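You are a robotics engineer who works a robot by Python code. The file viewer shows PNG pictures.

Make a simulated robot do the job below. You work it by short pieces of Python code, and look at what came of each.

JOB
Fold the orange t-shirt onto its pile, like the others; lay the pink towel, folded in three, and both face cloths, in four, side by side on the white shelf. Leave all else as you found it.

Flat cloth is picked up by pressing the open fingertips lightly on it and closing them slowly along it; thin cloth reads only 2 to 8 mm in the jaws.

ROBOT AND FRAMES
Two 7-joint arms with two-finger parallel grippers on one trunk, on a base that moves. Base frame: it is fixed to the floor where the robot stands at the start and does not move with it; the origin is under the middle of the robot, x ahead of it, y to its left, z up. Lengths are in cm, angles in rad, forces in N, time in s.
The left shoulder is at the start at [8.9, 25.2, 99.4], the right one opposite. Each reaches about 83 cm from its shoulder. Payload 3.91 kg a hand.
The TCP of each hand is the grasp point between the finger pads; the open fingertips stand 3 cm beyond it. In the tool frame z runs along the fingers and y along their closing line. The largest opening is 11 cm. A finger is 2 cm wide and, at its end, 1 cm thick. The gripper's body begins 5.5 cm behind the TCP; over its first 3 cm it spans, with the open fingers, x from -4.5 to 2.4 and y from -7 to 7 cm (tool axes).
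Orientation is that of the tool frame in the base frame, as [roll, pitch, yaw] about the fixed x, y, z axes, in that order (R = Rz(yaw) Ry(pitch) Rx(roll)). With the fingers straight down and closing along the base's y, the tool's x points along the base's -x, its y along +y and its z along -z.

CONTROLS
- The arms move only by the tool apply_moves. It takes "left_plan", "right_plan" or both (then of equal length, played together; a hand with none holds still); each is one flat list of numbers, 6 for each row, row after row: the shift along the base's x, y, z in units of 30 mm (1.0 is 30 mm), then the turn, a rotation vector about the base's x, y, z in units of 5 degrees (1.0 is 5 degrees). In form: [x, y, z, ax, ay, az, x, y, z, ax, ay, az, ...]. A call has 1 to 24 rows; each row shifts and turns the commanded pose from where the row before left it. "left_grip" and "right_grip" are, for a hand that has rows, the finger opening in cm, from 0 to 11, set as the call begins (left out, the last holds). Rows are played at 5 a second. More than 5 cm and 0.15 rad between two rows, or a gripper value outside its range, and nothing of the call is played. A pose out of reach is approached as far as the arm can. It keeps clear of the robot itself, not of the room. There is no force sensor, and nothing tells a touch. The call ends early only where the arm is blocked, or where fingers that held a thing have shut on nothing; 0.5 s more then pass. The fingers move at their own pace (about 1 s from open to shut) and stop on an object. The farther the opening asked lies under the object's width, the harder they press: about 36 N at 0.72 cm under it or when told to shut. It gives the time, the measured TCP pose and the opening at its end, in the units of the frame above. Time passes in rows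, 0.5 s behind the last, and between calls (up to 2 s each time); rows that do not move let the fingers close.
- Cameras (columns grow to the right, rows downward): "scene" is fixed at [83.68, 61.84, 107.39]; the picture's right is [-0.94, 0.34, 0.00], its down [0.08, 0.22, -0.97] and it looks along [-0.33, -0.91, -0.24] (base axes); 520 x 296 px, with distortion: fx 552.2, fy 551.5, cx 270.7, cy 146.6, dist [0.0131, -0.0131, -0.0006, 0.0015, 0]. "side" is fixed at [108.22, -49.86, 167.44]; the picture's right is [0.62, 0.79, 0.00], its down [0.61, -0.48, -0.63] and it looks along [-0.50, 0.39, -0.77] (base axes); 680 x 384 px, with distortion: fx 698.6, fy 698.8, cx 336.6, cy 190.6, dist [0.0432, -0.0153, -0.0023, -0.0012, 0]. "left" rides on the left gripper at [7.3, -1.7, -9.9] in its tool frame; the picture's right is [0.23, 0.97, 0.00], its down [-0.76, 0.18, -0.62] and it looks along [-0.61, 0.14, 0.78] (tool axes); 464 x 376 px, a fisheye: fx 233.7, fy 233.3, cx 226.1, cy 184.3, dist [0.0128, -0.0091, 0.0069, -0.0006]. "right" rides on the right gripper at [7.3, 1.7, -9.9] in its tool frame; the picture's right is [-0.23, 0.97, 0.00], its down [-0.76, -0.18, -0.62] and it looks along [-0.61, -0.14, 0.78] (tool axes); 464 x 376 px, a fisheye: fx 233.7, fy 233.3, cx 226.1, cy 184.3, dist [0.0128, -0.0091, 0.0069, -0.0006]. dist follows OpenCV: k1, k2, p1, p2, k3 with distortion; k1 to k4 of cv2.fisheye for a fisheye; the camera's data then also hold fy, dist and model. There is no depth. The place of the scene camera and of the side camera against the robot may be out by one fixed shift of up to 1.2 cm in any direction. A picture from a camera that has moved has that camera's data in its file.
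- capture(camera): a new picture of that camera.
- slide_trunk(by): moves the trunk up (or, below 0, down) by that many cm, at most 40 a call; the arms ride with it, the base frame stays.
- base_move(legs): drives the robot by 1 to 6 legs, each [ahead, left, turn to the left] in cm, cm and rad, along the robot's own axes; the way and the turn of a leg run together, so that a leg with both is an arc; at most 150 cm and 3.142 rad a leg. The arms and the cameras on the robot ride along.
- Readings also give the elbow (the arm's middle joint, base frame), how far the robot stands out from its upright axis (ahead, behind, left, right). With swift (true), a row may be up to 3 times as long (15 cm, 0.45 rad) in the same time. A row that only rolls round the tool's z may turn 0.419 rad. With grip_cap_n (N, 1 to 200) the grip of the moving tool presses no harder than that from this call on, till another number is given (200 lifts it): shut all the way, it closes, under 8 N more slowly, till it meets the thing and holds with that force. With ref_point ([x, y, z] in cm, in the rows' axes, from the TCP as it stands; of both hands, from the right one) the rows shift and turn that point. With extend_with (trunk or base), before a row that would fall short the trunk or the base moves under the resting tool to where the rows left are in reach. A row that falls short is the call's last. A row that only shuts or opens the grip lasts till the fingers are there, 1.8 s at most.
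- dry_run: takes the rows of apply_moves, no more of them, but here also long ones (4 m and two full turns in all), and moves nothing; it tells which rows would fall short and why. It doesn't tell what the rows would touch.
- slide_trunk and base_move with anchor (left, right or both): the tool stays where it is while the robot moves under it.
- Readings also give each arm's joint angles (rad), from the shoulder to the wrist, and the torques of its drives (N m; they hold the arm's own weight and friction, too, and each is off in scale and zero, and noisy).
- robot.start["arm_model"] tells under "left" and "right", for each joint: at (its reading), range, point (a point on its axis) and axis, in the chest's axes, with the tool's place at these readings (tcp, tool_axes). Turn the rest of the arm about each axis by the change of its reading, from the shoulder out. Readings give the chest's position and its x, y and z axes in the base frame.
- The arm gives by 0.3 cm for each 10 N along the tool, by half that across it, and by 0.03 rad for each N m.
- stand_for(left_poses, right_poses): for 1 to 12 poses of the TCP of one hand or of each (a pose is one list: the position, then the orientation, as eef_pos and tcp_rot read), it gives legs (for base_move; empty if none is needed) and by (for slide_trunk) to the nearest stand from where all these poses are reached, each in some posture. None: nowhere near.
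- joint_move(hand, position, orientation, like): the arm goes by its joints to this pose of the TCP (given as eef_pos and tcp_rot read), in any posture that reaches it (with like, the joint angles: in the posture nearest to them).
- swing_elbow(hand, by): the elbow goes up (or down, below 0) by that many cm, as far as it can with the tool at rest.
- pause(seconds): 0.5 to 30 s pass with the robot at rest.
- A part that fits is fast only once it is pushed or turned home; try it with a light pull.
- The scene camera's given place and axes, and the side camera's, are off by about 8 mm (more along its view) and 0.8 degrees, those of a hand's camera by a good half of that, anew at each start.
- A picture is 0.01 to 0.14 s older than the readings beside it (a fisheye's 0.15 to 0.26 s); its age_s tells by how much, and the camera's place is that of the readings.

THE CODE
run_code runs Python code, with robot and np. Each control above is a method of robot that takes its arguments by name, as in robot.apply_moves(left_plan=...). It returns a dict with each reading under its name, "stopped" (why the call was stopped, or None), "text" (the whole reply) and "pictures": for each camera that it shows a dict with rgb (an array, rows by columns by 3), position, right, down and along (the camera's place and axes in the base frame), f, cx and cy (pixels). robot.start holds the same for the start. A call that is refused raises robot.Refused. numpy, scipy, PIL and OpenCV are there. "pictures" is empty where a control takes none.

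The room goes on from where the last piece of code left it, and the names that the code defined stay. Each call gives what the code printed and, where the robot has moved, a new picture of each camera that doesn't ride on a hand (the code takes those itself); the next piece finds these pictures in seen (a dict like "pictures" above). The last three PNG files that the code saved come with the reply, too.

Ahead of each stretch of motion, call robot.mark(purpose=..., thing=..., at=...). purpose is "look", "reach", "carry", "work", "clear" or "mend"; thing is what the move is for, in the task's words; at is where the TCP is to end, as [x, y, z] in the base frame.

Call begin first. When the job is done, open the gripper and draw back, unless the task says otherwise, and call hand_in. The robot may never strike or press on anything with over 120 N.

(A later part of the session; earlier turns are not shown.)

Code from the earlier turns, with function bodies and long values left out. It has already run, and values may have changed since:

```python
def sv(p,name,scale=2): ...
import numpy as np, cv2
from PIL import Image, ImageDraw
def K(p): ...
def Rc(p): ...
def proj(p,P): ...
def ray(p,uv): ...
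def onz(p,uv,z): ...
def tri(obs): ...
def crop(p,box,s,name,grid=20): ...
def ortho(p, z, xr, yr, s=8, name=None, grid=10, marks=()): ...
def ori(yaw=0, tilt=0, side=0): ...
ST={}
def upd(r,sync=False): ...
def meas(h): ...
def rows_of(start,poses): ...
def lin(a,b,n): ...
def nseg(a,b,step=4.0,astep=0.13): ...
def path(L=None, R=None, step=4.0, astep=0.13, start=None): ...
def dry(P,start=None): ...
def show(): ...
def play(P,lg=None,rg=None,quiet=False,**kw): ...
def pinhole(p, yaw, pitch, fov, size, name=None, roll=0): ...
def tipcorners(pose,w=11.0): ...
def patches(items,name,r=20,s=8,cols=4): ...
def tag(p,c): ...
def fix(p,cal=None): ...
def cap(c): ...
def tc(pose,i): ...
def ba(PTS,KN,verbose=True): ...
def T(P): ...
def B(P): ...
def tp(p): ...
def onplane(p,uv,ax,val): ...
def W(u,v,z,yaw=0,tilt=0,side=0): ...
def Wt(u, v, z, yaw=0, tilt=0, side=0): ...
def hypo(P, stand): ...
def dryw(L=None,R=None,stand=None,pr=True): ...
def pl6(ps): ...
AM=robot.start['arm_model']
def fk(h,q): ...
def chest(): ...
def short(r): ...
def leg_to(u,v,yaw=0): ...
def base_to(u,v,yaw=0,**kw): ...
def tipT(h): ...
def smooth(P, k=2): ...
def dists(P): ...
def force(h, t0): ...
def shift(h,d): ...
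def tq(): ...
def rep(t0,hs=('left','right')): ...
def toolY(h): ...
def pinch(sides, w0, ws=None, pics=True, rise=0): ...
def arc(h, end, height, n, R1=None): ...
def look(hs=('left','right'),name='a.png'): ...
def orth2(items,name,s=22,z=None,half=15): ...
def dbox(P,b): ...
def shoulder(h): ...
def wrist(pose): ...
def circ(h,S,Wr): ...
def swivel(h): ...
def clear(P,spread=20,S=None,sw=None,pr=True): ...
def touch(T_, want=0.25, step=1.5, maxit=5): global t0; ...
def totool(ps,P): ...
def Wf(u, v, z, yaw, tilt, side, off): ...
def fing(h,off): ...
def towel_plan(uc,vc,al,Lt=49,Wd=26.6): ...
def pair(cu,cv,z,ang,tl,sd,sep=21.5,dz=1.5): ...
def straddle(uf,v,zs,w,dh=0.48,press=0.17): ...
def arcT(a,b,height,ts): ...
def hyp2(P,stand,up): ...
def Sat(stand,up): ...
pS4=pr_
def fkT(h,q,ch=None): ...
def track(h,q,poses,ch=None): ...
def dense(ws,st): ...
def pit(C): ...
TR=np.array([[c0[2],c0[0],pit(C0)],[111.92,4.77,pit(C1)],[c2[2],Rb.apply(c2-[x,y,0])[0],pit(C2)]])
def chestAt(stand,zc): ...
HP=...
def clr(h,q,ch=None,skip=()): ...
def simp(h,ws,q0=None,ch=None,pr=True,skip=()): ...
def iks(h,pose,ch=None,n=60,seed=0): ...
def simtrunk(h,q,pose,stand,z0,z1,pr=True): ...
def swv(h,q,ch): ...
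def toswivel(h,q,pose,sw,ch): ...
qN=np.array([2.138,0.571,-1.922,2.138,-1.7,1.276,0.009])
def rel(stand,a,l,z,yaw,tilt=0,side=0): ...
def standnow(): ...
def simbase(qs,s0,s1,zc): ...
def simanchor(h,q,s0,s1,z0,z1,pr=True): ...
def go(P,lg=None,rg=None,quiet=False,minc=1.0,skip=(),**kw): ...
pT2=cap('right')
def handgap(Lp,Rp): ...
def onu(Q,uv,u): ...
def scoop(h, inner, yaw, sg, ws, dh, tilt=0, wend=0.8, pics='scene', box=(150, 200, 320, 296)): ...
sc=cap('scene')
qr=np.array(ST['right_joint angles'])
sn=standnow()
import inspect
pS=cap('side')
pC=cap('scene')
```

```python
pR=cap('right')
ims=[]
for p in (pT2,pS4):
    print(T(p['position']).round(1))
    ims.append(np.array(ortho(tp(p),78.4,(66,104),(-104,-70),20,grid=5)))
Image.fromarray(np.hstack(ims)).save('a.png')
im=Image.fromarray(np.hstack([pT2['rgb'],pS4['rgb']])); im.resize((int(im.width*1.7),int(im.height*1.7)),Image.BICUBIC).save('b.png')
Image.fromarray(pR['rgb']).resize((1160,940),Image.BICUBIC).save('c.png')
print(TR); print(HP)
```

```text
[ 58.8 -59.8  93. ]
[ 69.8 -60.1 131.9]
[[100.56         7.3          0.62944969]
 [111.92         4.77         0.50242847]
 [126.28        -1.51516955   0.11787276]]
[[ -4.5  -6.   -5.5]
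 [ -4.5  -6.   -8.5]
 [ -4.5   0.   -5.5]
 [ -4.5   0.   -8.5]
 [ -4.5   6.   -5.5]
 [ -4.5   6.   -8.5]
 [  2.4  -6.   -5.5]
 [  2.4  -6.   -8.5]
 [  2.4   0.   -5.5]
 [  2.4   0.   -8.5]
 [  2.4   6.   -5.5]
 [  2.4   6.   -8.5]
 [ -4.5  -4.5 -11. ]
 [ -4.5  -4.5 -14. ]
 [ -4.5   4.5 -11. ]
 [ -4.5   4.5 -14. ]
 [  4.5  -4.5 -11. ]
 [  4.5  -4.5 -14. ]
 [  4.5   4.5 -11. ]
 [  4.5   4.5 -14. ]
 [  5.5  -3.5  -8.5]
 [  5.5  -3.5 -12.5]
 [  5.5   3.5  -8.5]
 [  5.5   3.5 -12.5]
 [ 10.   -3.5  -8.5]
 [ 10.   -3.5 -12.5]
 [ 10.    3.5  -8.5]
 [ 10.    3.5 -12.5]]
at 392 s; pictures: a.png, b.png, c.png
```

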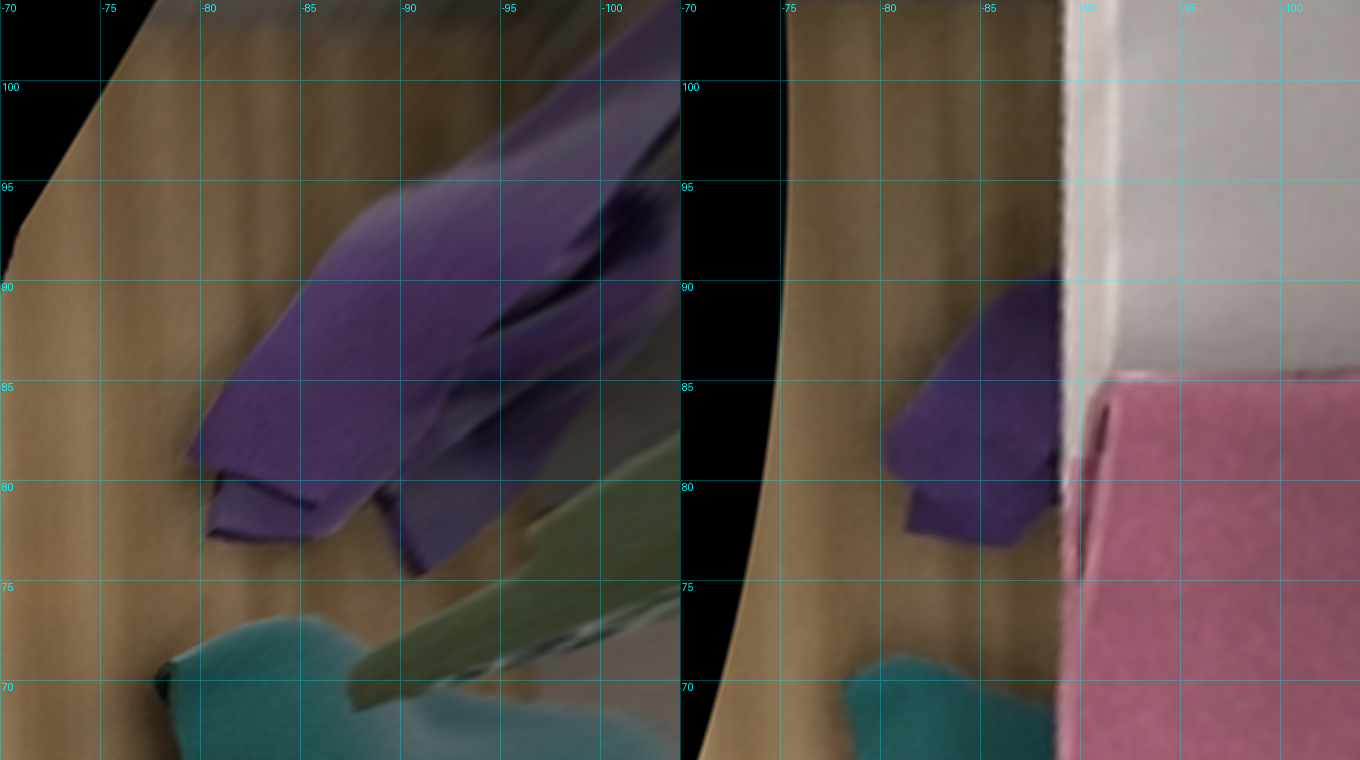

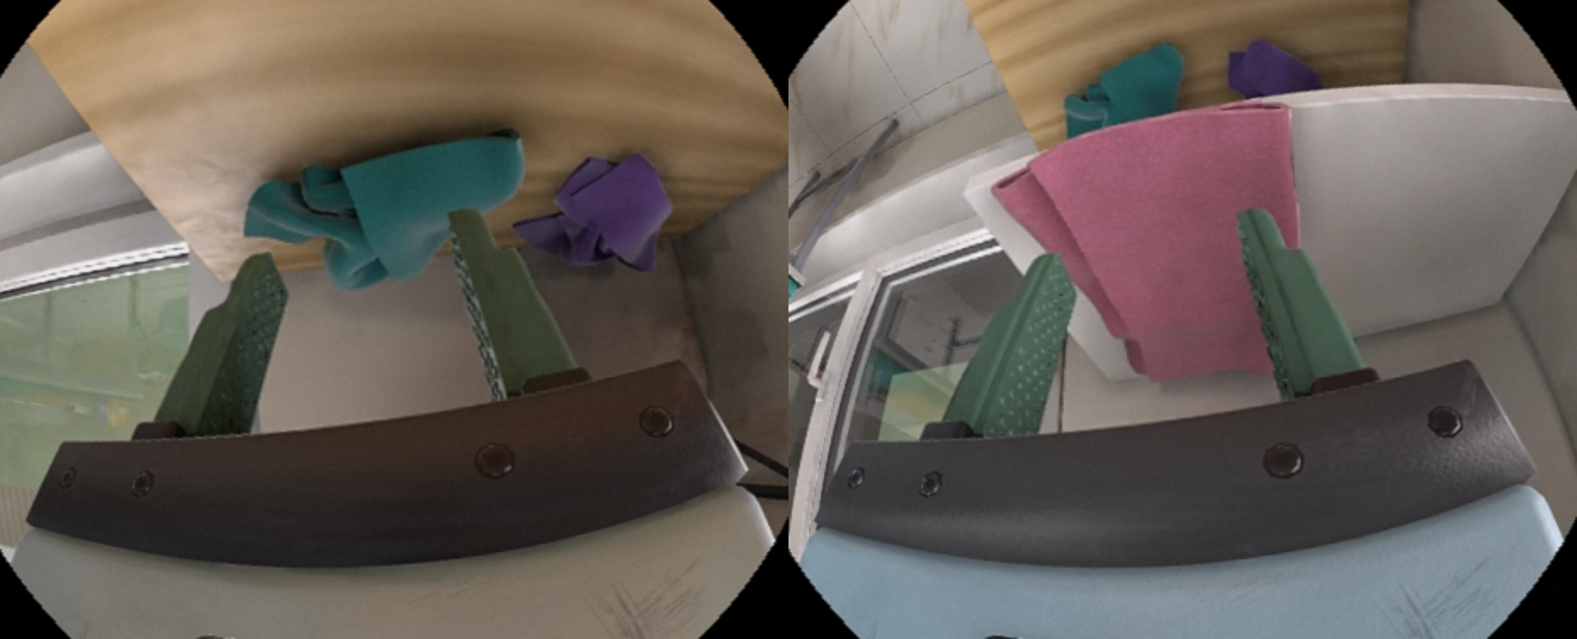

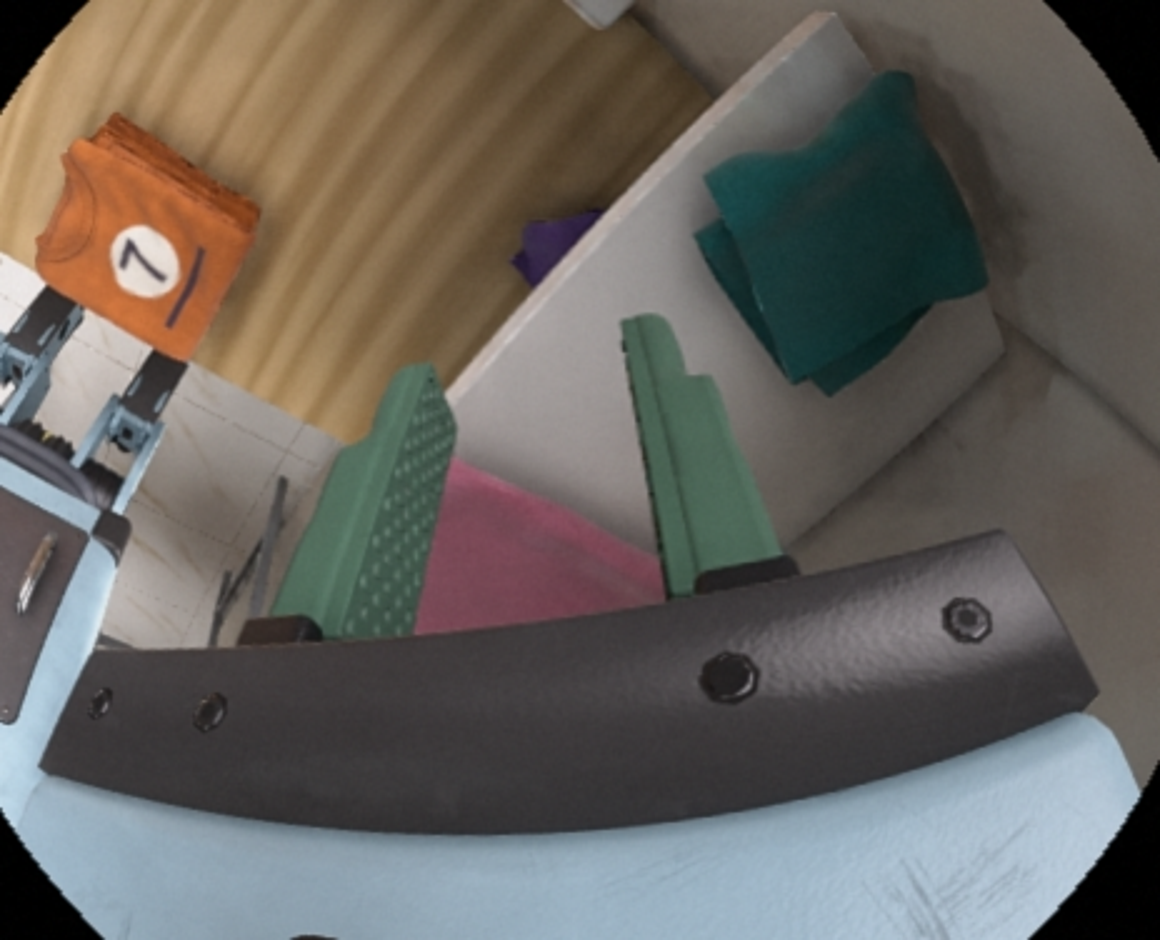

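```python
import time
q0=np.array(ST['right_joint angles']); s0=standnow(); print(s0)
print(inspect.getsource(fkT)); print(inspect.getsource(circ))
t=time.time()
res=[]
for st in [(u,v,y) for u in (24,26) for v in (-20,-25,-30) for y in (0,-10,-20,-30)]:
    for zc in (100.6,104):
        ch=chestAt(st,zc)
        for yaw,tilt in [(-66,36),(-66,46),(-80,36),(-80,46)]:
            P=Wt(78,-91.7,78.8,yaw,tilt)
            q=track('right',qN if 'qN' in globals() else q0,[P]*6,ch)[-1]
            e=np.linalg.norm(fkT('right',q,ch)[0]-P[0])
            if e>0.3: continue
            out=[]
            for sw in (-20,0,20,40):
                q2=toswivel('right',q,P,sw,ch); rg=np.array(AM['right']['range']); m=np.minimum(q2-rg[:,0],rg[:,1]-q2)
                out.append((round(swv('right',q2,ch)),clr('right',q2,ch,('table',))[0],round(m.min(),2)))
            print(st,zc,yaw,tilt,'q4 %.2f'%q[3],out)
    if time.time()-t>100: break
print(time.time()-t)
```

```text
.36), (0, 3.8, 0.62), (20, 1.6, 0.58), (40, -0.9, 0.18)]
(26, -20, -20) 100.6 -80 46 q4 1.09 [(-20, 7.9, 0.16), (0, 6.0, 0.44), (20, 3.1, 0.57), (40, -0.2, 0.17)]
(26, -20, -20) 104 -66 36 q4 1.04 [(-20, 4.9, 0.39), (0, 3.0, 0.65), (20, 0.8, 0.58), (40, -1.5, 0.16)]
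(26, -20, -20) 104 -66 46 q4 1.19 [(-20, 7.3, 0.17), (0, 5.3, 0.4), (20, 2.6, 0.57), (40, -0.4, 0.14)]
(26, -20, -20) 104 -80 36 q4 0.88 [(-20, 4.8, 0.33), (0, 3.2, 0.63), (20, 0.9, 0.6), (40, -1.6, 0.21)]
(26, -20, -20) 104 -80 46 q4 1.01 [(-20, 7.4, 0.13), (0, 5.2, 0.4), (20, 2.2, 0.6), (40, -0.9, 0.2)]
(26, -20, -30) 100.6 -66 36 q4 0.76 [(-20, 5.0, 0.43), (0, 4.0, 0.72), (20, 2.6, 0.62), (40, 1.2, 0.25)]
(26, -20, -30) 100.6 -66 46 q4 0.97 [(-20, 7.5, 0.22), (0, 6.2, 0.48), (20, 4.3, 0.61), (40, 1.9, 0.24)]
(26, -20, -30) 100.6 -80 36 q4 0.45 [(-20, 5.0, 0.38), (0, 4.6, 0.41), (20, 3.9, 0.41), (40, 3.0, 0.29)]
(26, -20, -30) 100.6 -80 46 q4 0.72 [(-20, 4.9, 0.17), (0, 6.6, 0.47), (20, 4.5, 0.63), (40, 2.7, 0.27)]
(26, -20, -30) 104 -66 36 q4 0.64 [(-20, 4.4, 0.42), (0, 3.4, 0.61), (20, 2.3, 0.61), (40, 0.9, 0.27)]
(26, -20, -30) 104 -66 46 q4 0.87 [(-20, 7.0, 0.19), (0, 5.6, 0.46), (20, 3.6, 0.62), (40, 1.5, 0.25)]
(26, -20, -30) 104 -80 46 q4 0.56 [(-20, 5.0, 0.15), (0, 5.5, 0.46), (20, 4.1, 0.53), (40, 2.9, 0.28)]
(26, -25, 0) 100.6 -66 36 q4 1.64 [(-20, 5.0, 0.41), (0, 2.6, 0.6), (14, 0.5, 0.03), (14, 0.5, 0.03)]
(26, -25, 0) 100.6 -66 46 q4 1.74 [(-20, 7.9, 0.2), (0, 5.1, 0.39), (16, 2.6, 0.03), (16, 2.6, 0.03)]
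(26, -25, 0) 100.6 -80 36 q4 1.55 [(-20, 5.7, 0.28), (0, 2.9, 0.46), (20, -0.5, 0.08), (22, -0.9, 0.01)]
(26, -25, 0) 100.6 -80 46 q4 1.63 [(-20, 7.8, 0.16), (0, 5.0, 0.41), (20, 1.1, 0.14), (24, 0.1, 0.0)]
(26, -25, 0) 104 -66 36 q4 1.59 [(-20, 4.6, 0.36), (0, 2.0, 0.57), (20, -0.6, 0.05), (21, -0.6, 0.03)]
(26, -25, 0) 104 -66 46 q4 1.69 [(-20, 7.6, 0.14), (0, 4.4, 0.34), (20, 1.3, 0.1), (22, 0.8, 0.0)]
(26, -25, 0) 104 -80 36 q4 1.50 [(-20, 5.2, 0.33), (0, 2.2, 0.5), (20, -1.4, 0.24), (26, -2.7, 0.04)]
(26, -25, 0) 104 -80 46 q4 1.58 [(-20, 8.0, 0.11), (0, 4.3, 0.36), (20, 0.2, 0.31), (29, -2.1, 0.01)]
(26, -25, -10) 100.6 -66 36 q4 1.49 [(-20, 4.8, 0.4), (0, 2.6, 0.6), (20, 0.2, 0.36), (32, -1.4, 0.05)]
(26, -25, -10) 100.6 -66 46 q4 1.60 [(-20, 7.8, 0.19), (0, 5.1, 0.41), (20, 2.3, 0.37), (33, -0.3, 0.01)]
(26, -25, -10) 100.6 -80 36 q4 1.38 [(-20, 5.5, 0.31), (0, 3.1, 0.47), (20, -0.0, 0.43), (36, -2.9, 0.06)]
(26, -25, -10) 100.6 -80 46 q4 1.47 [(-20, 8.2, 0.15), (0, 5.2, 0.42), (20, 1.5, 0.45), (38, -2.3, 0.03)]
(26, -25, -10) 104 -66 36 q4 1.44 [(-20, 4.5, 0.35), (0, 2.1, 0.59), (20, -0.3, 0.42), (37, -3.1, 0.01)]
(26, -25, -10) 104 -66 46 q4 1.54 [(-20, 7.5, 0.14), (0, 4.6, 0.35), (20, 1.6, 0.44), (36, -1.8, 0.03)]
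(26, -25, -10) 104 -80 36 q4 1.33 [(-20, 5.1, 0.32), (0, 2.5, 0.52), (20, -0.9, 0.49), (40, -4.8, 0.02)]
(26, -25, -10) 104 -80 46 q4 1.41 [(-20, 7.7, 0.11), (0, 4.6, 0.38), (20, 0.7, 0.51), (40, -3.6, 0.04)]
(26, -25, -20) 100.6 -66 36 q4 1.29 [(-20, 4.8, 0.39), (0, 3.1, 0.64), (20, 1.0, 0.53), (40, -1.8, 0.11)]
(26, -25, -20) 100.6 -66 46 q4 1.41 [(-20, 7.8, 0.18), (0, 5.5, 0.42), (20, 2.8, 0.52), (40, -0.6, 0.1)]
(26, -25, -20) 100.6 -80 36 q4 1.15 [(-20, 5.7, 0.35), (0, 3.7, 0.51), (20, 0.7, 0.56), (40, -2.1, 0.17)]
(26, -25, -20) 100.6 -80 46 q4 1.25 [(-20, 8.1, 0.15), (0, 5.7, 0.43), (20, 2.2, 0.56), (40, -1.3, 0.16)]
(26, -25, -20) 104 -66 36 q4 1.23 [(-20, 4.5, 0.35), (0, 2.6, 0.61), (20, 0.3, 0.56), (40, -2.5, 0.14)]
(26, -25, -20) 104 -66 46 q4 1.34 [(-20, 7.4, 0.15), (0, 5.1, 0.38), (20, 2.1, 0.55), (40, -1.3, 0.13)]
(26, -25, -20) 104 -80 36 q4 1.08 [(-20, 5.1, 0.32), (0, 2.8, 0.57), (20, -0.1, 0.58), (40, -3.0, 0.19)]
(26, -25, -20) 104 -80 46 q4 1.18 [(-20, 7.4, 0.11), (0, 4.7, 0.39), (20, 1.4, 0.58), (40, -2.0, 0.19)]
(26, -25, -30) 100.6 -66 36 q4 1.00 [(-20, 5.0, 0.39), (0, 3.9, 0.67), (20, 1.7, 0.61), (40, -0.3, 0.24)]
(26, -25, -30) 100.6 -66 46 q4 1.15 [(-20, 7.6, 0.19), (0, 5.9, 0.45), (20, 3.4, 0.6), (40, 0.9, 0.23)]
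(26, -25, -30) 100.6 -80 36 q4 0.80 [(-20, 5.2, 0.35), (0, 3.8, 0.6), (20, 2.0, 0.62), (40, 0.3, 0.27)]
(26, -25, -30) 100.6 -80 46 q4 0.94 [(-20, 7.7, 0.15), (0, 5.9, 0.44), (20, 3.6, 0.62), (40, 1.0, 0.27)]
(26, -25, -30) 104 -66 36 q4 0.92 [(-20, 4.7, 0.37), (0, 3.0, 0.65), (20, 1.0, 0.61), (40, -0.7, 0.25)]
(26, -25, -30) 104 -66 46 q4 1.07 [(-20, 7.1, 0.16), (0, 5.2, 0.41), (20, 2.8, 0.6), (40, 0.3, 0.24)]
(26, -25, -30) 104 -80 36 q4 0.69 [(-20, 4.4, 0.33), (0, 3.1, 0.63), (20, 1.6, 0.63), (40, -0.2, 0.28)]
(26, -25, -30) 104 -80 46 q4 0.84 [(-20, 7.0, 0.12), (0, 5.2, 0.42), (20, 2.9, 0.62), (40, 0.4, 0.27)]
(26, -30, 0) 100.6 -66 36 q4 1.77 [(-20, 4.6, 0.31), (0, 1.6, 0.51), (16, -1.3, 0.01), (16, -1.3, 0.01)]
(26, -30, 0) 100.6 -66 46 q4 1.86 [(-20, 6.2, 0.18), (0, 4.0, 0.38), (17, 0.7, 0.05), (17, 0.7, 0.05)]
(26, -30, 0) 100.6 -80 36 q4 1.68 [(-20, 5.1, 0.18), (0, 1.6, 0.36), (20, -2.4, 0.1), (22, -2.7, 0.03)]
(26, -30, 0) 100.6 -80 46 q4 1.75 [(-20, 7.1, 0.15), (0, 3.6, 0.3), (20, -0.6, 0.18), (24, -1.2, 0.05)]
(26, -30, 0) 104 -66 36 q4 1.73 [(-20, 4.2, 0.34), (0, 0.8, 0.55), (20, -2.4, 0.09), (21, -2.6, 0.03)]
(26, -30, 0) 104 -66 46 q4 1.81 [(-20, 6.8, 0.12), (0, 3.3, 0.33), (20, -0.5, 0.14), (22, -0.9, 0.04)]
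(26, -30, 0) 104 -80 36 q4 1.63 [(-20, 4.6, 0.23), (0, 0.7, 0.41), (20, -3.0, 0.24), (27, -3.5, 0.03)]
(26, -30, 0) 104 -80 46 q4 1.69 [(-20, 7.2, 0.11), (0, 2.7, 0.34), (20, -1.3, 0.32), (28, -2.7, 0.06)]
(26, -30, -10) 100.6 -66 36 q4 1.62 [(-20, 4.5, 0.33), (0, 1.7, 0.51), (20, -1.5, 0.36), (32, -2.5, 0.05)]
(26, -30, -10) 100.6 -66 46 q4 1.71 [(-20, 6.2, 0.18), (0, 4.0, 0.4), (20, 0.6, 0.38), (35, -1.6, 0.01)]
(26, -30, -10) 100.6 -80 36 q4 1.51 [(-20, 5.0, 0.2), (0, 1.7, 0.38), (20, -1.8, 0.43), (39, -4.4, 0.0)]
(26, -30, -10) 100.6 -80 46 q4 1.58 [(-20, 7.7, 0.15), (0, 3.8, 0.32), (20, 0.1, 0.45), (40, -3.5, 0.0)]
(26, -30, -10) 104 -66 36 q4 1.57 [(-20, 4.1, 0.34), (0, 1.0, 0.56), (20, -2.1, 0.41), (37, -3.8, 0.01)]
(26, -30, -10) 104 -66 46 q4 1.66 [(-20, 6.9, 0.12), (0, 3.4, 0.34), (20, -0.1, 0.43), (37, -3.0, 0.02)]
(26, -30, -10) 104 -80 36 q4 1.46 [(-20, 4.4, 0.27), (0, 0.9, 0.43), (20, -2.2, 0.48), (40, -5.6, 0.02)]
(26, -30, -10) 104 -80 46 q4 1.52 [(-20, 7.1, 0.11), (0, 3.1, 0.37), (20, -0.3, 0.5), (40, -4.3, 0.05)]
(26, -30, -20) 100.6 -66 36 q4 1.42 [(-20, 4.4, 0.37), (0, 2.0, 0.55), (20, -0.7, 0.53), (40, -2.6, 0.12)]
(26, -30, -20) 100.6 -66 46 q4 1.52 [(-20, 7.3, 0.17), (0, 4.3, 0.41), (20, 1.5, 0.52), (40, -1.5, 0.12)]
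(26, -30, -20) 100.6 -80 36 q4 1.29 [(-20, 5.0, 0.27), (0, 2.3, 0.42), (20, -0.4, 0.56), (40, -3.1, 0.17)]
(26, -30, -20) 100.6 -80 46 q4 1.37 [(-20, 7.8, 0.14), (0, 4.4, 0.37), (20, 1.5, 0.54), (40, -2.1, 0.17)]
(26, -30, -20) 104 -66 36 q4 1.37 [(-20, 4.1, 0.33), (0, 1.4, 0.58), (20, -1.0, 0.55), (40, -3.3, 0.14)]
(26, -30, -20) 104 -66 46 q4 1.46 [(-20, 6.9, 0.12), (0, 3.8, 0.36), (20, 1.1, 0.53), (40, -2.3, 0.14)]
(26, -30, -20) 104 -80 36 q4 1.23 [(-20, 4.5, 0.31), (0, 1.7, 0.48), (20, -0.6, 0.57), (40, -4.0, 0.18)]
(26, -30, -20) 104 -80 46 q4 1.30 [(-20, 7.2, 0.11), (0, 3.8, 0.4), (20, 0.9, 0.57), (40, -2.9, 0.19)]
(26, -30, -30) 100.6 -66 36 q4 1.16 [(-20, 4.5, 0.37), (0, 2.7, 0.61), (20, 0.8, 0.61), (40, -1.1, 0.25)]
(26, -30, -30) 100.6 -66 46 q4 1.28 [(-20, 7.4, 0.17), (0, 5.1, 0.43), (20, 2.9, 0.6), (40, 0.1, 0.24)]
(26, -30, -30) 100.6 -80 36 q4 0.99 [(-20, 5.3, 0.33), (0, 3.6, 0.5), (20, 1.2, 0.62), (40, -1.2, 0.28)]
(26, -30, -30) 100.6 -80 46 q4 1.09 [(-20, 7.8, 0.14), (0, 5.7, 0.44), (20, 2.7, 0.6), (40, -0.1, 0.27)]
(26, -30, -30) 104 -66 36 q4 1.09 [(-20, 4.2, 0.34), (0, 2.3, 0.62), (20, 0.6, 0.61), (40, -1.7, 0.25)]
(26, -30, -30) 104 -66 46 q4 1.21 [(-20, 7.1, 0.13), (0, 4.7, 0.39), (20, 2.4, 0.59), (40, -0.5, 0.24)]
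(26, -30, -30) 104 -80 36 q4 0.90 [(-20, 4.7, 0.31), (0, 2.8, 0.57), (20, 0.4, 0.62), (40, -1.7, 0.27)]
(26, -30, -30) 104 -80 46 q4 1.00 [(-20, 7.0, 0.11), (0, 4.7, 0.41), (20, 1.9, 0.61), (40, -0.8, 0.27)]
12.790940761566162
at 392 s; pictures: none, as the robot has not moved
```

```python
rng=np.random.default_rng(1)
rgR=np.array(AM['right']['range'])
def lim(q): return np.minimum(q-rgR[:,0],rgR[:,1]-q).min()
cache={}
def pre(st):
    if st not in cache:
        ch=chestAt(st,126.16); cb=simbase({'right':q0},s0,st,126.16)
        qs,w,e=simp('right',[Wt(72,-72,122,-160,-6,8),Wt(64,-85.5,117,-180,-8,0),Wt(64,-85.5,113.1,-180,-8,0),Wt(62,-85.5,113.1,-180,-8,0),Wt(62,-84,118,-175,-8,0)],q0,ch,False,('towel',))
        cache[st]=(qs[-1],cb,w,e)
    return cache[st]
for st in [(26,-20,-20),(26,-22,-20),(26,-25,-20),(26,-25,-30),(26,-20,-10),(26,-22,-25),(25,-24,-15),(24,-25,-20),(24,-28,-25)]:
    q,cb,w,e=pre(st); print(st,q.round(2),cb,w,round(e,1),round(swv('right',q,chestAt(st,126.16))))
```

```text
(26, -20, -20) [ 1.93  0.89 -1.52  0.98 -1.53  1.71 -0.33] (12.1, 'hand', 'back') (7.5, 'fore', 'wall') 0.0 -8
(26, -22, -20) [ 1.92  0.91 -1.52  1.09 -1.52  1.71 -0.25] (12.1, 'hand', 'back') (7.5, 'fore', 'wall') 0.0 -8
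(26, -25, -20) [ 1.92  0.93 -1.51  1.22 -1.51  1.71 -0.14] (12.1, 'hand', 'back') (7.5, 'fore', 'wall') 0.0 -8
(26, -25, -30) [ 1.9   0.6  -1.5   0.92 -1.51  1.69 -0.28] (12.1, 'hand', 'back') (7.5, 'fore', 'wall') 0.0 -6
(26, -20, -10) [ 1.98  1.21 -1.53  1.24 -1.54  1.76 -0.23] (12.1, 'hand', 'back') (7.5, 'fore', 'wall') 0.0 -11
(26, -22, -25) [ 1.91  0.74 -1.51  0.93 -1.52  1.7  -0.32] (12.1, 'hand', 'back') (7.5, 'fore', 'wall') 0.0 -7
(25, -24, -15) [ 1.94  1.05 -1.52  1.25 -1.52  1.73 -0.14] (12.1, 'hand', 'back') (7.5, 'fore', 'wall') 0.0 -9
(24, -25, -20) [ 1.92  0.86 -1.51  1.12 -1.51  1.71 -0.17] (12.1, 'hand', 'back') (7.5, 'fore', 'wall') 0.0 -7
(24, -28, -25) [ 1.9   0.72 -1.5   1.1  -1.5   1.69 -0.13] (12.1, 'hand', 'back') (7.5, 'fore', 'wall') 0.0 -6
at 392 s; pictures: none, as the robot has not moved
```

```python
def evalplan(st,zc,X1,X2,anch,pr=False,yf=-70,tf=44):
    q,cb,w,e=pre(st); ch=chestAt(st,126.16)
    qs,w1,e1=simp('right',[Wt(63,-70,121,-160,0,0),Wt(*X1)],q,ch,pr)
    if e1>0.5 or w1[0]<2: return -50+min(w1[0],0)-e1,None
    if anch: q,ps=simanchor('right',qs[-1],st,st,126.16,zc,pr=pr)
    else: q,ps=simtrunk('right',qs[-1],Wt(*X1),st,126.16,zc,pr=pr)
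    # clearance during trunk
    wt=(99,); qq=qs[-1]; P=Wt(*X1); lm=9
    for z in np.linspace(126.16,zc,10)[1:]:
        c2=chestAt(st,z); pp=(P[0]+np.array([0,0,0 if anch else z-126.16]),P[1]); qq=track('right',qq,[pp],c2)[-1]; wt=min(wt,clr('right',qq,c2)); lm=min(lm,lim(qq))
        if np.linalg.norm(fkT('right',qq,c2)[0]-pp[0])>0.5: return -40,None
    ch=chestAt(st,zc)
    qs2,w2,e2=simp('right',[Wt(*X2),Wt(76.5,-88,83.5,yf,tf),Wt(78,-91.7,79.5,yf,tf)],qq,ch,pr,('table',))
    lm=min([lm]+[lim(x) for x in qs2+qs])
    sc=min(w1[0],wt[0],w2[0],lm*25)-e2*3
    return sc,(w1,wt,w2,round(lm,2),round(e2,1),round(swv('right',qs2[-1],ch)))
t=time.time(); R_=[]
while time.time()-t<100:
    st=[(26,-20,-20),(26,-22,-20),(26,-25,-20),(26,-25,-30),(26,-20,-10),(26,-22,-25),(25,-24,-15),(24,-25,-20)][rng.integers(8)]
    zc=[101,104][rng.integers(2)]; anch=bool(rng.integers(2))
    X1=(rng.uniform(55,82),rng.uniform(-64,-45),rng.uniform(92,106) if anch else rng.uniform(114,124),rng.uniform(-110,-50),rng.uniform(0,50))
    X2=(rng.uniform(62,80),rng.uniform(-80,-64),rng.uniform(84,92),rng.uniform(-90,-55),rng.uniform(35,55))
    sc,d=evalplan(st,zc,X1,X2,anch); R_.append((sc,st,zc,anch,np.round(X1).tolist(),np.round(X2).tolist(),d))
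R_.sort(key=lambda x:-x[0]); print(len(R_))
for r_ in R_[:14]: print(r_)
```

```text
937
(1.2995924256450067, (26, -20, -20), 101, True, [64.0, -54.0, 95.0, -50.0, 12.0], [67.0, -79.0, 86.0, -63.0, 49.0], ((4.4, 'hand', 'towel'), (1.3, 'fore', 'shelf'), (1.4, 'fore', 'shelf'), 0.07, 0.0, 2))
(1.2995586449700152, (26, -25, -30), 101, False, [55.0, -47.0, 115.0, -63.0, 5.0], [63.0, -72.0, 87.0, -65.0, 41.0], ((10.5, 'fore', 'wall'), (3.0, 'fore', 'shelf'), (1.3, 'fore', 'shelf'), 0.1, 0.0, 3))
(1.0994338677685462, (26, -22, -25), 104, False, [56.0, -63.0, 115.0, -72.0, 4.0], [64.0, -74.0, 89.0, -62.0, 50.0], ((10.0, 'hand', 'towel'), (1.3, 'fore', 'shelf'), (1.1, 'fore', 'shelf'), 0.1, 0.0, 2))
(0.5997148947874915, (26, -20, -10), 104, True, [66.0, -62.0, 93.0, -55.0, 43.0], [70.0, -76.0, 85.0, -56.0, 46.0], ((3.1, 'hand', 'towel'), (2.2, 'fore', 'shelf'), (0.6, 'fore', 'brN3'), 0.05, 0.0, 10))
(0.5578117177560462, (26, -22, -25), 101, True, [73.0, -57.0, 99.0, -66.0, 34.0], [67.0, -77.0, 89.0, -60.0, 54.0], ((6.4, 'hand', 'towel'), (0.8, 'elbow', 'shelf'), (0.9, 'fore', 'shelf'), 0.02, 0.0, 11))
(0.499666665380517, (24, -25, -20), 104, False, [57.0, -57.0, 115.0, -62.0, 11.0], [68.0, -70.0, 88.0, -63.0, 50.0], ((10.5, 'fore', 'wall'), (2.2, 'fore', 'shelf'), (0.5, 'fore', 'shelf'), 0.07, 0.0, 7))
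(0.4893284421068734, (26, -20, -20), 101, True, [61.0, -62.0, 102.0, -57.0, 8.0], [62.0, -74.0, 85.0, -76.0, 40.0], ((2.8, 'hand', 'towel'), (2.6, 'fore', 'towel'), (1.0, 'fore', 'shelf'), 0.02, 0.0, 10))
(0.39966242843678407, (26, -22, -20), 101, False, [67.0, -58.0, 115.0, -51.0, 30.0], [70.0, -71.0, 88.0, -62.0, 52.0], ((10.5, 'fore', 'wall'), (1.1, 'fore', 'shelf'), (0.4, 'hand', 'pile'), 0.11, 0.0, 6))
(0.2995161554766456, (26, -25, -30), 101, True, [59.0, -61.0, 102.0, -76.0, 3.0], [67.0, -68.0, 88.0, -57.0, 50.0], ((2.1, 'hand', 'towel'), (2.4, 'fore', 'towel'), (0.3, 'fore', 'shelf'), 0.03, 0.0, 12))
(0.23312031061341656, (26, -20, -20), 101, False, [61.0, -63.0, 122.0, -53.0, 11.0], [65.0, -74.0, 85.0, -67.0, 42.0], ((10.5, 'fore', 'wall'), (0.4, 'fore', 'shelf'), (0.4, 'fore', 'shelf'), 0.01, 0.0, 0))
(0.1997044329499456, (26, -25, -20), 104, True, [55.0, -57.0, 94.0, -86.0, 15.0], [65.0, -78.0, 85.0, -63.0, 50.0], ((2.3, 'hand', 'towel'), (1.9, 'fore', 'shelf'), (0.2, 'fore', 'brN3'), 0.03, 0.0, 9))
(0.19963329832799107, (26, -22, -25), 101, True, [62.0, -49.0, 93.0, -93.0, 12.0], [73.0, -72.0, 87.0, -65.0, 49.0], ((4.4, 'hand', 'towel'), (0.8, 'elbow', 'shelf'), (0.2, 'fore', 'shelf'), 0.03, 0.0, 11))
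(0.19960685988323904, (26, -20, -20), 104, True, [63.0, -48.0, 97.0, -68.0, 3.0], [70.0, -68.0, 86.0, -71.0, 47.0], ((5.9, 'hand', 'towel'), (0.9, 'fore', 'shelf'), (0.2, 'hand', 'pile'), 0.08, 0.0, 9))
(0.18172502838385818, (26, -20, -20), 104, False, [60.0, -55.0, 116.0, -69.0, 21.0], [67.0, -78.0, 85.0, -85.0, 42.0], ((10.5, 'fore', 'wall'), (3.4, 'fore', 'shelf'), (0.7, 'fore', 'shelf'), 0.01, 0.0, 8))
at 392 s; pictures: none, as the robot has not moved
```

```python
print(evalplan((26,-20,-20),101,(64,-54,95,-50,12),(67,-79,86,-63,49),True,True))
print(evalplan((26,-25,-30),101,(55,-47,115,-63,5),(63,-72,87,-65,41),False,True))
```

```text
[ 63. -70. 121.] [ 1.98  0.78 -1.51  1.28 -1.44  1.88 -0.17] elb [ 34. -72. 133.] (10.5, 'fore', 'wall') err 0.0 lim j6 0.13
   [ 64. -54.  95.] [ 1.61  0.65 -1.75  1.79 -1.89  1.39 -1.42] elb [ 38. -70. 123.] (4.4, 'hand', 'towel') err 0.0 lim j6 0.62
  anchor [ 2.41  0.71 -1.28  2.02 -1.44  1.94 -1.3 ] elb [ 44. -74. 106.] (1.4, 'fore', 'shelf') err 0.0
   [ 67. -79.  86.] [ 2.23  1.1  -1.59  2.06 -2.4   1.68 -1.48] elb [ 33. -79. 100.] (1.4, 'fore', 'shelf') err 0.0 lim j6 0.33
   [ 76. -88.  84.] [ 2.19  0.85 -1.58  1.39 -2.33  1.45 -1.67] elb [ 41. -77. 100.] (2.1, 'fore', 'brN3') err 0.0 lim j5 0.53
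   [ 78. -92.  80.] [ 2.13  0.8  -1.6   1.19 -2.35  1.3  -1.73] elb [ 42. -76.  98.] (2.9, 'fore', 'brN3') err 0.0 lim j5 0.52
(1.3996236700067917, ((4.4, 'hand', 'towel'), (1.4, 'fore', 'shelf'), (1.4, 'fore', 'shelf'), 0.07, 0.0, 2))
   [ 63. -70. 121.] [ 1.96  0.47 -1.49  1.16 -1.43  1.85 -0.15] elb [ 34. -73. 134.] (10.5, 'fore', 'wall') err 0.0 lim j6 0.16
   [ 55. -47. 115.] [ 1.86  0.35 -1.41  1.92 -1.42  1.77 -0.98] elb [ 37. -70. 132.] (13.2, 'hand', 'towel') err 0.0 lim j6 0.24
  trunk 101 [ 2.25  0.3  -1.22  2.16 -1.37  1.91 -0.68] elb [ 46. -74. 103.] (3.1, 'fore', 'shelf')
   [ 63. -72.  87.] [ 2.28  0.68 -1.54  2.11 -2.14  1.9  -1.23] elb [ 36. -81. 102.] (3.1, 'hand', 'pile') err 0.0 lim j6 0.11
   [ 76. -88.  84.] [ 2.21  0.51 -1.62  1.28 -2.31  1.48 -1.62] elb [ 41. -78. 100.] (1.1, 'fore', 'shelf') err 0.0 lim j6 0.53
   [ 78. -92.  80.] [ 2.15  0.46 -1.63  1.07 -2.33  1.33 -1.69] elb [ 42. -77.  98.] (2.6, 'fore', 'brN3') err 0.0 lim j5 0.53
(1.0995871197279667, ((10.5, 'fore', 'wall'), (3.0, 'fore', 'shelf'), (1.1, 'fore', 'shelf'), 0.1, 0.0, 3))
at 392 s; pictures: none, as the robot has not moved
```

```python
def ev2(x,anch,pr=False):
    st=tuple(x[:3]); zc=x[3]; X1=x[4:9]; X2=x[9:14]; yf,tf=x[14:16]
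    if not(23<=st[0]<=26.5 and 100.6<=zc<=106 and -85<=yf<=-60 and 30<=tf<=50): return -99,None
    ch=chestAt(st,126.16)
    qs,w0,e0=simp('right',[Wt(62,-85.5,113.1,-180,-8,0)],cache[(26,-22,-20)][0],ch,False,('towel',))
    q=track('right',qs[-1],[Wt(62,-85.5,113.1,-180,-8,0)]*2,ch)[-1]
    if q[3]<0.45: return -98,None
    q=toswivel('right',q,Wt(62,-85.5,113.1,-180,-8,0),-8,ch)
    q=track('right',q,lin(Wt(62,-85.5,113.1,-180,-8,0),Wt(62,-84,118,-175,-8,0),2),ch)[-1]
    qs,w1,e1=simp('right',[Wt(63,-70,120,-160,0,0),Wt(*X1)],q,ch,pr)
    if e1>0.5: return -50-e1,None
    wt=(99,); qq=qs[-1]; P=Wt(*X1); lm=9
    for z in np.linspace(126.16,zc,10)[1:]:
        c2=chestAt(st,z); pp=(P[0]+np.array([0,0,0 if anch else z-126.16]),P[1]); qq=track('right',qq,[pp],c2)[-1]; wt=min(wt,clr('right',qq,c2)); lm=min(lm,lim(qq))
        if np.linalg.norm(fkT('right',qq,c2)[0]-pp[0])>0.5: return -40,None
    if pr: print('trunk',qq.round(2),wt)
    ch=chestAt(st,zc)
    qs2,w2,e2=simp('right',[Wt(*X2),Wt(76,-88,82,yf,tf),Wt(78,-91.7,79.5,yf,tf)],qq,ch,pr,('table',))
    lm=min([lm]+[lim(x) for x in qs2+qs[1:]])
    vals=np.array([w1[0],wt[0],w2[0],lm*30,(qs2[-1][3]-0.6)*20,(X2[2]-79)*1.2])
    sc=-np.log(np.exp(-2*vals).sum())/2-e2*3
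    return sc,(w1,wt,w2,round(lm,2),round(e2,1),round(swv('right',qs2[-1],ch)))
sig=np.array([0.7,1.5,3,1, 2,2,2,6,5, 2,2,1.5,5,4, 3,2])
best={}
for anch,x in [(False,np.array([26,-22,-25,101, 56,-55,115,-65,5, 64,-74,86,-63,46,-68,46.])),(True,np.array([26,-20,-20,101,64,-54,95,-50,12,67,-79,85,-63,49,-68,46.]))]:
    t=time.time(); sb,db=ev2(x,anch)
    while time.time()-t<55:
        y=x+sig*rng.normal(size=16)*(rng.random(16)<0.35); s_,d_=ev2(y,anch)
        if s_>sb: x,sb,db=y,s_,d_
    best[anch]=x; print(anch,round(sb,2),x.round(1).tolist(),db)
```

```text
False 3.62 [25.9, -17.3, -23.6, 102.4, 53.7, -46.6, 115.7, -68.6, -8.2, 56.9, -75.2, 86.5, -38.2, 46.3, -80.8, 49.5] ((10.5, 'fore', 'wall'), (6.3, 'fore', 'shelf'), (3.8, 'fore', 'shelf'), 0.15, 0.0, -12)
True 3.98 [24.7, -13.2, -15.4, 100.8, 64.2, -62.3, 100.0, -45.4, 47.9, 61.1, -87.8, 83.4, -62.5, 57.4, -75.6, 49.1] ((5.6, 'hand', 'towel'), (6.6, 'hand', 'towel'), (4.1, 'fore', 'shelf'), 0.17, 0.0, 8)
at 392 s; pictures: none, as the robot has not moved
```

```python
for anch,x in [(True,[25,-14,-16,101, 65,-62,100,-55,42, 66,-82,84,-62,52,-72,46]),
               (False,[25,-14,-16,101, 62,-60,119,-55,35, 66,-82,84,-62,52,-72,46]),
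               (False,[25,-15,-20,101, 60,-58,118,-60,20, 65,-80,84,-62,50,-72,46]),
               (True,[25,-15,-20,101, 64,-62,98,-60,35, 66,-82,84,-62,50,-72,46]),
               (True,[25.5,-13.5,-18,101, 64,-62,98,-60,35, 66,-82,84,-62,50,-72,44])]:
    print(anch,x,ev2(np.array(x,float),anch,True))
    q,cb,w,e=pre(tuple(x[:3])); print('  nudge',q.round(2),cb,w,round(e,1))
```

```text
[ 63. -70. 120.] [ 1.96  0.88 -1.5   1.16 -1.52  1.89 -0.34] elb [ 34. -67. 132.] (10.5, 'fore', 'wall') err 0.0 lim j6 0.12
   [ 65. -62. 100.] [ 1.75  0.91 -1.94  1.95 -2.39  1.45 -1.24] elb [ 34. -68. 126.] (5.6, 'hand', 'towel') err 0.0 lim j5 0.47
trunk [ 2.56  1.03 -1.44  2.16 -1.91  1.97 -1.52] (7.2, 'hand', 'towel')
   [ 66. -82.  84.] [ 2.24  1.34 -1.69  1.96 -2.5   1.41 -1.6 ] elb [ 28. -74. 100.] (3.1, 'hand', 'pile') err 0.0 lim j5 0.36
   [ 76. -88.  82.] [ 2.21  0.95 -1.67  1.27 -2.33  1.31 -1.7 ] elb [ 40. -71. 100.] (3.8, 'fore', 'shelf') err 0.0 lim j5 0.53
   [ 78. -92.  80.] [ 2.15  0.85 -1.67  1.   -2.31  1.16 -1.8 ] elb [ 43. -70.  99.] (4.4, 'fore', 'shelf') err 0.0 lim j5 0.56
True [25, -14, -16, 101, 65, -62, 100, -55, 42, 66, -82, 84, -62, 52, -72, 46] (1.1688022331203525, ((5.6, 'hand', 'towel'), (7.2, 'hand', 'towel'), (3.1, 'hand', 'pile'), 0.04, 0.0, 6))
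  nudge [ 1.96  0.59 -1.8   0.08 -1.37  1.7  -0.88] (12.1, 'hand', 'back') (6.4, 'fore', 'wall') 1.5
   [ 63. -70. 120.] [ 1.96  0.88 -1.5   1.16 -1.52  1.89 -0.34] elb [ 34. -67. 132.] (10.5, 'fore', 'wall') err 0.0 lim j6 0.12
   [ 62. -60. 119.] [ 2.03  0.97 -1.64  2.01 -1.92  1.75 -1.51] elb [ 31. -69. 133.] (14.0, 'hand', 'towel') err 0.0 lim j6 0.26
trunk [ 2.41  1.09 -1.38  2.29 -1.85  1.95 -1.4 ] (8.1, 'fore', 'shelf')
   [ 66. -82.  84.] [ 2.16  1.34 -1.6   1.96 -2.51  1.42 -1.62] elb [ 28. -74.  99.] (1.8, 'hand', 'pile') err 0.0 lim j5 0.35
   [ 76. -88.  82.] [ 2.15  0.95 -1.58  1.27 -2.37  1.34 -1.73] elb [ 40. -71.  99.] (4.2, 'fore', 'shelf') err 0.0 lim j5 0.49
   [ 78. -92.  80.] [ 2.11  0.86 -1.59  1.   -2.35  1.18 -1.82] elb [ 43. -70.  98.] (4.8, 'fore', 'shelf') err 0.0 lim j5 0.51
False [25, -14, -16, 101, 62, -60, 119, -55, 35, 66, -82, 84, -62, 52, -72, 46] (1.3853486650499374, ((10.5, 'fore', 'wall'), (8.1, 'fore', 'shelf'), (1.8, 'hand', 'pile'), 0.06, 0.0, 3))
  nudge [ 1.96  0.59 -1.8   0.08 -1.37  1.7  -0.88] (12.1, 'hand', 'back') (6.4, 'fore', 'wall') 1.5
   [ 63. -70. 120.] [ 1.94  0.75 -1.48  1.08 -1.53  1.88 -0.35] elb [ 34. -67. 133.] (10.5, 'fore', 'wall') err 0.0 lim j6 0.13
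   [ 60. -58. 118.] [ 1.96  0.84 -1.53  1.85 -1.68  1.8  -1.48] elb [ 31. -68. 132.] (13.7, 'hand', 'towel') err 0.0 lim j6 0.21
trunk [ 2.34  0.95 -1.28  2.15 -1.62  1.98 -1.3 ] (6.6, 'fore', 'shelf')
   [ 65. -80.  84.] [ 2.11  1.22 -1.53  1.99 -2.48  1.51 -1.6 ] elb [ 28. -75.  99.] (1.9, 'hand', 'pile') err 0.0 lim j5 0.38
   [ 76. -88.  82.] [ 2.12  0.82 -1.51  1.21 -2.41  1.36 -1.75] elb [ 40. -71.  98.] (3.6, 'hand', 'pile') err 0.0 lim j5 0.46
   [ 78. -92.  80.] [ 2.08  0.72 -1.52  0.93 -2.39  1.2  -1.85] elb [ 43. -69.  97.] (5.2, 'fore', 'brN3') err 0.0 lim j5 0.47
False [25, -15, -20, 101, 60, -58, 118, -60, 20, 65, -80, 84, -62, 50, -72, 46] (0.8697560865251132, ((10.5, 'fore', 'wall'), (6.6, 'fore', 'shelf'), (1.9, 'hand', 'pile'), 0.03, 0.0, -1))
  nudge [ 1.9   0.7  -1.41  0.51 -1.66  1.73 -0.62] (12.1, 'hand', 'back') (7.5, 'fore', 'wall') 1.3
   [ 63. -70. 120.] [ 1.94  0.75 -1.48  1.08 -1.53  1.88 -0.35] elb [ 34. -67. 133.] (10.5, 'fore', 'wall') err 0.0 lim j6 0.13
   [ 64. -62.  98.] [ 1.7   0.79 -1.88  1.83 -2.25  1.43 -1.25] elb [ 33. -68. 125.] (4.0, 'hand', 'towel') err 0.0 lim j6 0.58
trunk [ 2.51  0.9  -1.42  2.07 -1.82  1.98 -1.43] (6.4, 'fore', 'shelf')
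   [ 66. -82.  84.] [ 2.23  1.2  -1.66  1.91 -2.45  1.43 -1.61] elb [ 28. -75. 100.] (3.1, 'fore', 'shelf') err 0.0 lim j5 0.41
   [ 76. -88.  82.] [ 2.19  0.82 -1.64  1.21 -2.34  1.32 -1.71] elb [ 40. -71.  99.] (3.9, 'fore', 'shelf') err 0.0 lim j5 0.52
   [ 78. -92.  80.] [ 2.14  0.72 -1.64  0.93 -2.32  1.17 -1.82] elb [ 43. -69.  98.] (4.6, 'fore', 'shelf') err 0.0 lim j5 0.54
True [25, -15, -20, 101, 64, -62, 98, -60, 35, 66, -82, 84, -62, 50, -72, 46] (0.8930908983952103, ((4.0, 'hand', 'towel'), (6.4, 'fore', 'shelf'), (3.1, 'fore', 'shelf'), 0.03, 0.0, 5))
  nudge [ 1.9   0.7  -1.41  0.51 -1.66  1.73 -0.62] (12.1, 'hand', 'back') (7.5, 'fore', 'wall') 1.3
   [ 63. -70. 120.] [ 1.95  0.83 -1.5   1.11 -1.53  1.88 -0.37] elb [ 34. -66. 132.] (10.5, 'fore', 'wall') err 0.0 lim j6 0.12
   [ 64. -62.  98.] [ 1.7   0.88 -1.89  1.87 -2.27  1.42 -1.26] elb [ 33. -67. 125.] (4.0, 'hand', 'towel') err 0.0 lim j6 0.58
trunk [ 2.51  1.   -1.41  2.1  -1.83  1.98 -1.46] (6.7, 'fore', 'shelf')
   [ 66. -82.  84.] [ 2.21  1.29 -1.64  1.91 -2.46  1.4  -1.65] elb [ 28. -74. 100.] (3.2, 'fore', 'shelf') err 0.0 lim j5 0.41
   [ 76. -88.  82.] [ 2.19  0.9  -1.63  1.21 -2.3   1.31 -1.76] elb [ 41. -70. 100.] (3.6, 'fore', 'shelf') err 0.0 lim j5 0.56
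   [ 78. -92.  80.] [ 2.14  0.79 -1.62  0.91 -2.27  1.16 -1.88] elb [ 44. -68.  98.] (4.2, 'fore', 'shelf') err 0.0 lim j5 0.59
True [25.5, -13.5, -18, 101, 64, -62, 98, -60, 35, 66, -82, 84, -62, 50, -72, 44] (0.7232489275104691, ((4.0, 'hand', 'towel'), (6.7, 'fore', 'shelf'), (3.2, 'fore', 'shelf'), 0.02, 0.0, 4))
  nudge [ 1.91  0.77 -1.42  0.51 -1.67  1.74 -0.65] (12.1, 'hand', 'back') (7.5, 'fore', 'wall') 1.1
at 392 s; pictures: none, as the robot has not moved
```

```python
def full(st,zc,X1,X2,yf,tf,anch,nt=-12,pr=True):
    ch=chestAt(st,126.16); print(st,'base',simbase({'right':q0},s0,st,126.16))
    qs,w,e=simp('right',[Wt(70,-72,121,-160,-6,8),Wt(65,-85,116,-180,nt,0),Wt(65,-85,113.1,-180,nt,0),Wt(63,-85,113.1,-180,nt,0),Wt(63,-83,117,-175,nt,0)],q0,ch,pr,('towel',))
    qs,w1,e1=simp('right',[Wt(63,-68,120,-150,0,0),Wt(*X1)],qs[-1],ch,pr)
    if anch: q,ps=simanchor('right',qs[-1],st,st,126.16,zc,pr=pr)
    else: q,ps=simtrunk('right',qs[-1],Wt(*X1),st,126.16,zc,pr=pr)
    simp('right',[Wt(*X2),Wt(76,-88,82,yf,tf),Wt(78,-91.7,79.5,yf,tf)],q,chestAt(st,zc),pr,('table',))
full((25.5,-17.5,-20),101,(62,-60,117,-55,28),(65,-79,85.5,-60,50),-72,46,False)
full((25.5,-17,-18),101,(63,-61,115,-50,30),(65,-79,85.5,-58,50),-72,46,False)
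full((25.5,-17,-18),101,(63,-62,96,-55,35),(66,-81,85,-60,50),-72,46,True)
```

```text
(25.5, -17.5, -20) base (12.1, 'hand', 'back')
   [ 70. -72. 121.] [ 1.97  0.63 -1.55  0.96 -1.59  1.71 -0.36] elb [ 37. -67. 134.] (16.7, 'hand', 'shelf') err 0.0 lim j6 0.30
   [ 65. -85. 116.] [ 1.88  0.76 -1.51  0.67 -1.54  1.6  -0.42] elb [ 34. -70. 131.] (8.0, 'fore', 'wall') err 0.0 lim j6 0.41
   [ 65. -85. 113.] [ 1.83  0.79 -1.51  0.73 -1.54  1.55 -0.4 ] elb [ 34. -70. 130.] (8.0, 'fore', 'wall') err 0.0 lim j6 0.46
   [ 63. -85. 113.] [ 1.83  0.88 -1.51  0.87 -1.54  1.55 -0.35] elb [ 31. -72. 129.] (8.0, 'fore', 'wall') err 0.0 lim j6 0.45
   [ 63. -83. 117.] [ 1.89  0.87 -1.5   0.91 -1.52  1.63 -0.38] elb [ 31. -71. 131.] (8.5, 'fore', 'wall') err 0.0 lim j6 0.37
   [ 63. -68. 120.] [ 1.96  0.77 -1.52  1.26 -1.46  1.86 -0.36] elb [ 34. -70. 133.] (10.4, 'hand', 'towel') err 0.0 lim j6 0.15
   [ 62. -60. 117.] [ 1.99  0.83 -1.62  1.93 -1.81  1.72 -1.48] elb [ 32. -71. 133.] (13.7, 'hand', 'towel') err 0.0 lim j6 0.29
  trunk 101 [ 2.38  0.93 -1.38  2.23 -1.76  1.92 -1.32] elb [ 37. -75. 104.] (5.5, 'fore', 'shelf')
   [ 65. -79.  86.] [ 2.2   1.21 -1.59  2.09 -2.44  1.57 -1.56] elb [ 29. -77. 100.] (1.9, 'hand', 'pile') err 0.0 lim j5 0.42
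   [ 76. -88.  82.] [ 2.16  0.84 -1.59  1.32 -2.38  1.4  -1.66] elb [ 40. -74.  99.] (3.3, 'hand', 'pile') err 0.0 lim j5 0.48
   [ 78. -92.  80.] [ 2.12  0.76 -1.59  1.07 -2.38  1.26 -1.75] elb [ 43. -73.  98.] (4.5, 'fore', 'brN3') err 0.0 lim j5 0.49
(25.5, -17, -18) base (12.1, 'hand', 'back')
   [ 70. -72. 121.] [ 1.98  0.7  -1.55  1.01 -1.59  1.71 -0.35] elb [ 37. -67. 134.] (16.7, 'hand', 'shelf') err 0.0 lim j6 0.29
   [ 65. -85. 116.] [ 1.89  0.83 -1.52  0.72 -1.54  1.6  -0.41] elb [ 34. -70. 131.] (8.0, 'fore', 'wall') err 0.0 lim j6 0.40
   [ 65. -85. 113.] [ 1.83  0.86 -1.52  0.78 -1.54  1.55 -0.39] elb [ 34. -71. 129.] (8.0, 'fore', 'wall') err 0.0 lim j6 0.46
   [ 63. -85. 113.] [ 1.83  0.94 -1.52  0.91 -1.54  1.56 -0.34] elb [ 31. -72. 129.] (8.0, 'fore', 'wall') err 0.0 lim j6 0.45
   [ 63. -83. 117.] [ 1.9   0.94 -1.51  0.95 -1.53  1.64 -0.38] elb [ 31. -72. 131.] (8.5, 'fore', 'wall') err 0.0 lim j6 0.37
   [ 63. -68. 120.] [ 1.97  0.84 -1.52  1.3  -1.46  1.87 -0.35] elb [ 34. -70. 133.] (10.4, 'hand', 'towel') err 0.0 lim j6 0.14
   [ 63. -61. 115.] [ 1.96  0.91 -1.66  1.98 -1.89  1.64 -1.56] elb [ 31. -71. 132.] (11.7, 'hand', 'towel') err 0.0 lim j6 0.36
  trunk 101 [ 2.34  1.04 -1.41  2.27 -1.86  1.84 -1.43] elb [ 36. -75. 103.] (5.7, 'fore', 'shelf')
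   [ 65. -79.  86.] [ 2.19  1.3  -1.57  2.12 -2.45  1.53 -1.6 ] elb [ 28. -77. 100.] (1.6, 'hand', 'pile') err 0.0 lim j4 0.39
   [ 76. -88.  82.] [ 2.15  0.91 -1.58  1.35 -2.39  1.41 -1.67] elb [ 40. -74.  99.] (3.4, 'hand', 'pile') err 0.0 lim j5 0.47
   [ 78. -92.  80.] [ 2.11  0.83 -1.58  1.11 -2.38  1.26 -1.75] elb [ 43. -73.  98.] (4.5, 'fore', 'brN3') err 0.0 lim j5 0.48
(25.5, -17, -18) base (12.1, 'hand', 'back')
   [ 70. -72. 121.] [ 1.98  0.7  -1.55  1.01 -1.59  1.71 -0.35] elb [ 37. -67. 134.] (16.7, 'hand', 'shelf') err 0.0 lim j6 0.29
   [ 65. -85. 116.] [ 1.89  0.83 -1.52  0.72 -1.54  1.6  -0.41] elb [ 34. -70. 131.] (8.0, 'fore', 'wall') err 0.0 lim j6 0.40
   [ 65. -85. 113.] [ 1.83  0.86 -1.52  0.78 -1.54  1.55 -0.39] elb [ 34. -71. 129.] (8.0, 'fore', 'wall') err 0.0 lim j6 0.46
   [ 63. -85. 113.] [ 1.83  0.94 -1.52  0.91 -1.54  1.56 -0.34] elb [ 31. -72. 129.] (8.0, 'fore', 'wall') err 0.0 lim j6 0.45
   [ 63. -83. 117.] [ 1.9   0.94 -1.51  0.95 -1.53  1.64 -0.38] elb [ 31. -72. 131.] (8.5, 'fore', 'wall') err 0.0 lim j6 0.37
   [ 63. -68. 120.] [ 1.97  0.84 -1.52  1.3  -1.46  1.87 -0.35] elb [ 34. -70. 133.] (10.4, 'hand', 'towel') err 0.0 lim j6 0.14
   [ 63. -62.  96.] [ 1.69  0.85 -1.94  1.96 -2.32  1.41 -1.21] elb [ 34. -71. 125.] (4.2, 'hand', 'towel') err 0.0 lim j5 0.54
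  anchor [ 2.51  0.99 -1.43  2.22 -1.8   1.95 -1.39] elb [ 37. -75. 107.] (5.8, 'fore', 'shelf') err 0.0
   [ 66. -81.  85.] [ 2.25  1.27 -1.66  2.03 -2.44  1.49 -1.59] elb [ 29. -77. 100.] (3.1, 'fore', 'shelf') err 0.0 lim j5 0.42
   [ 76. -88.  82.] [ 2.2   0.91 -1.66  1.35 -2.35  1.38 -1.64] elb [ 40. -74. 100.] (3.5, 'fore', 'shelf') err 0.0 lim j5 0.51
   [ 78. -92.  80.] [ 2.15  0.82 -1.66  1.11 -2.34  1.24 -1.73] elb [ 43. -73.  98.] (4.2, 'fore', 'brN3') err 0.0 lim j5 0.52
at 392 s; pictures: none, as the robot has not moved
```

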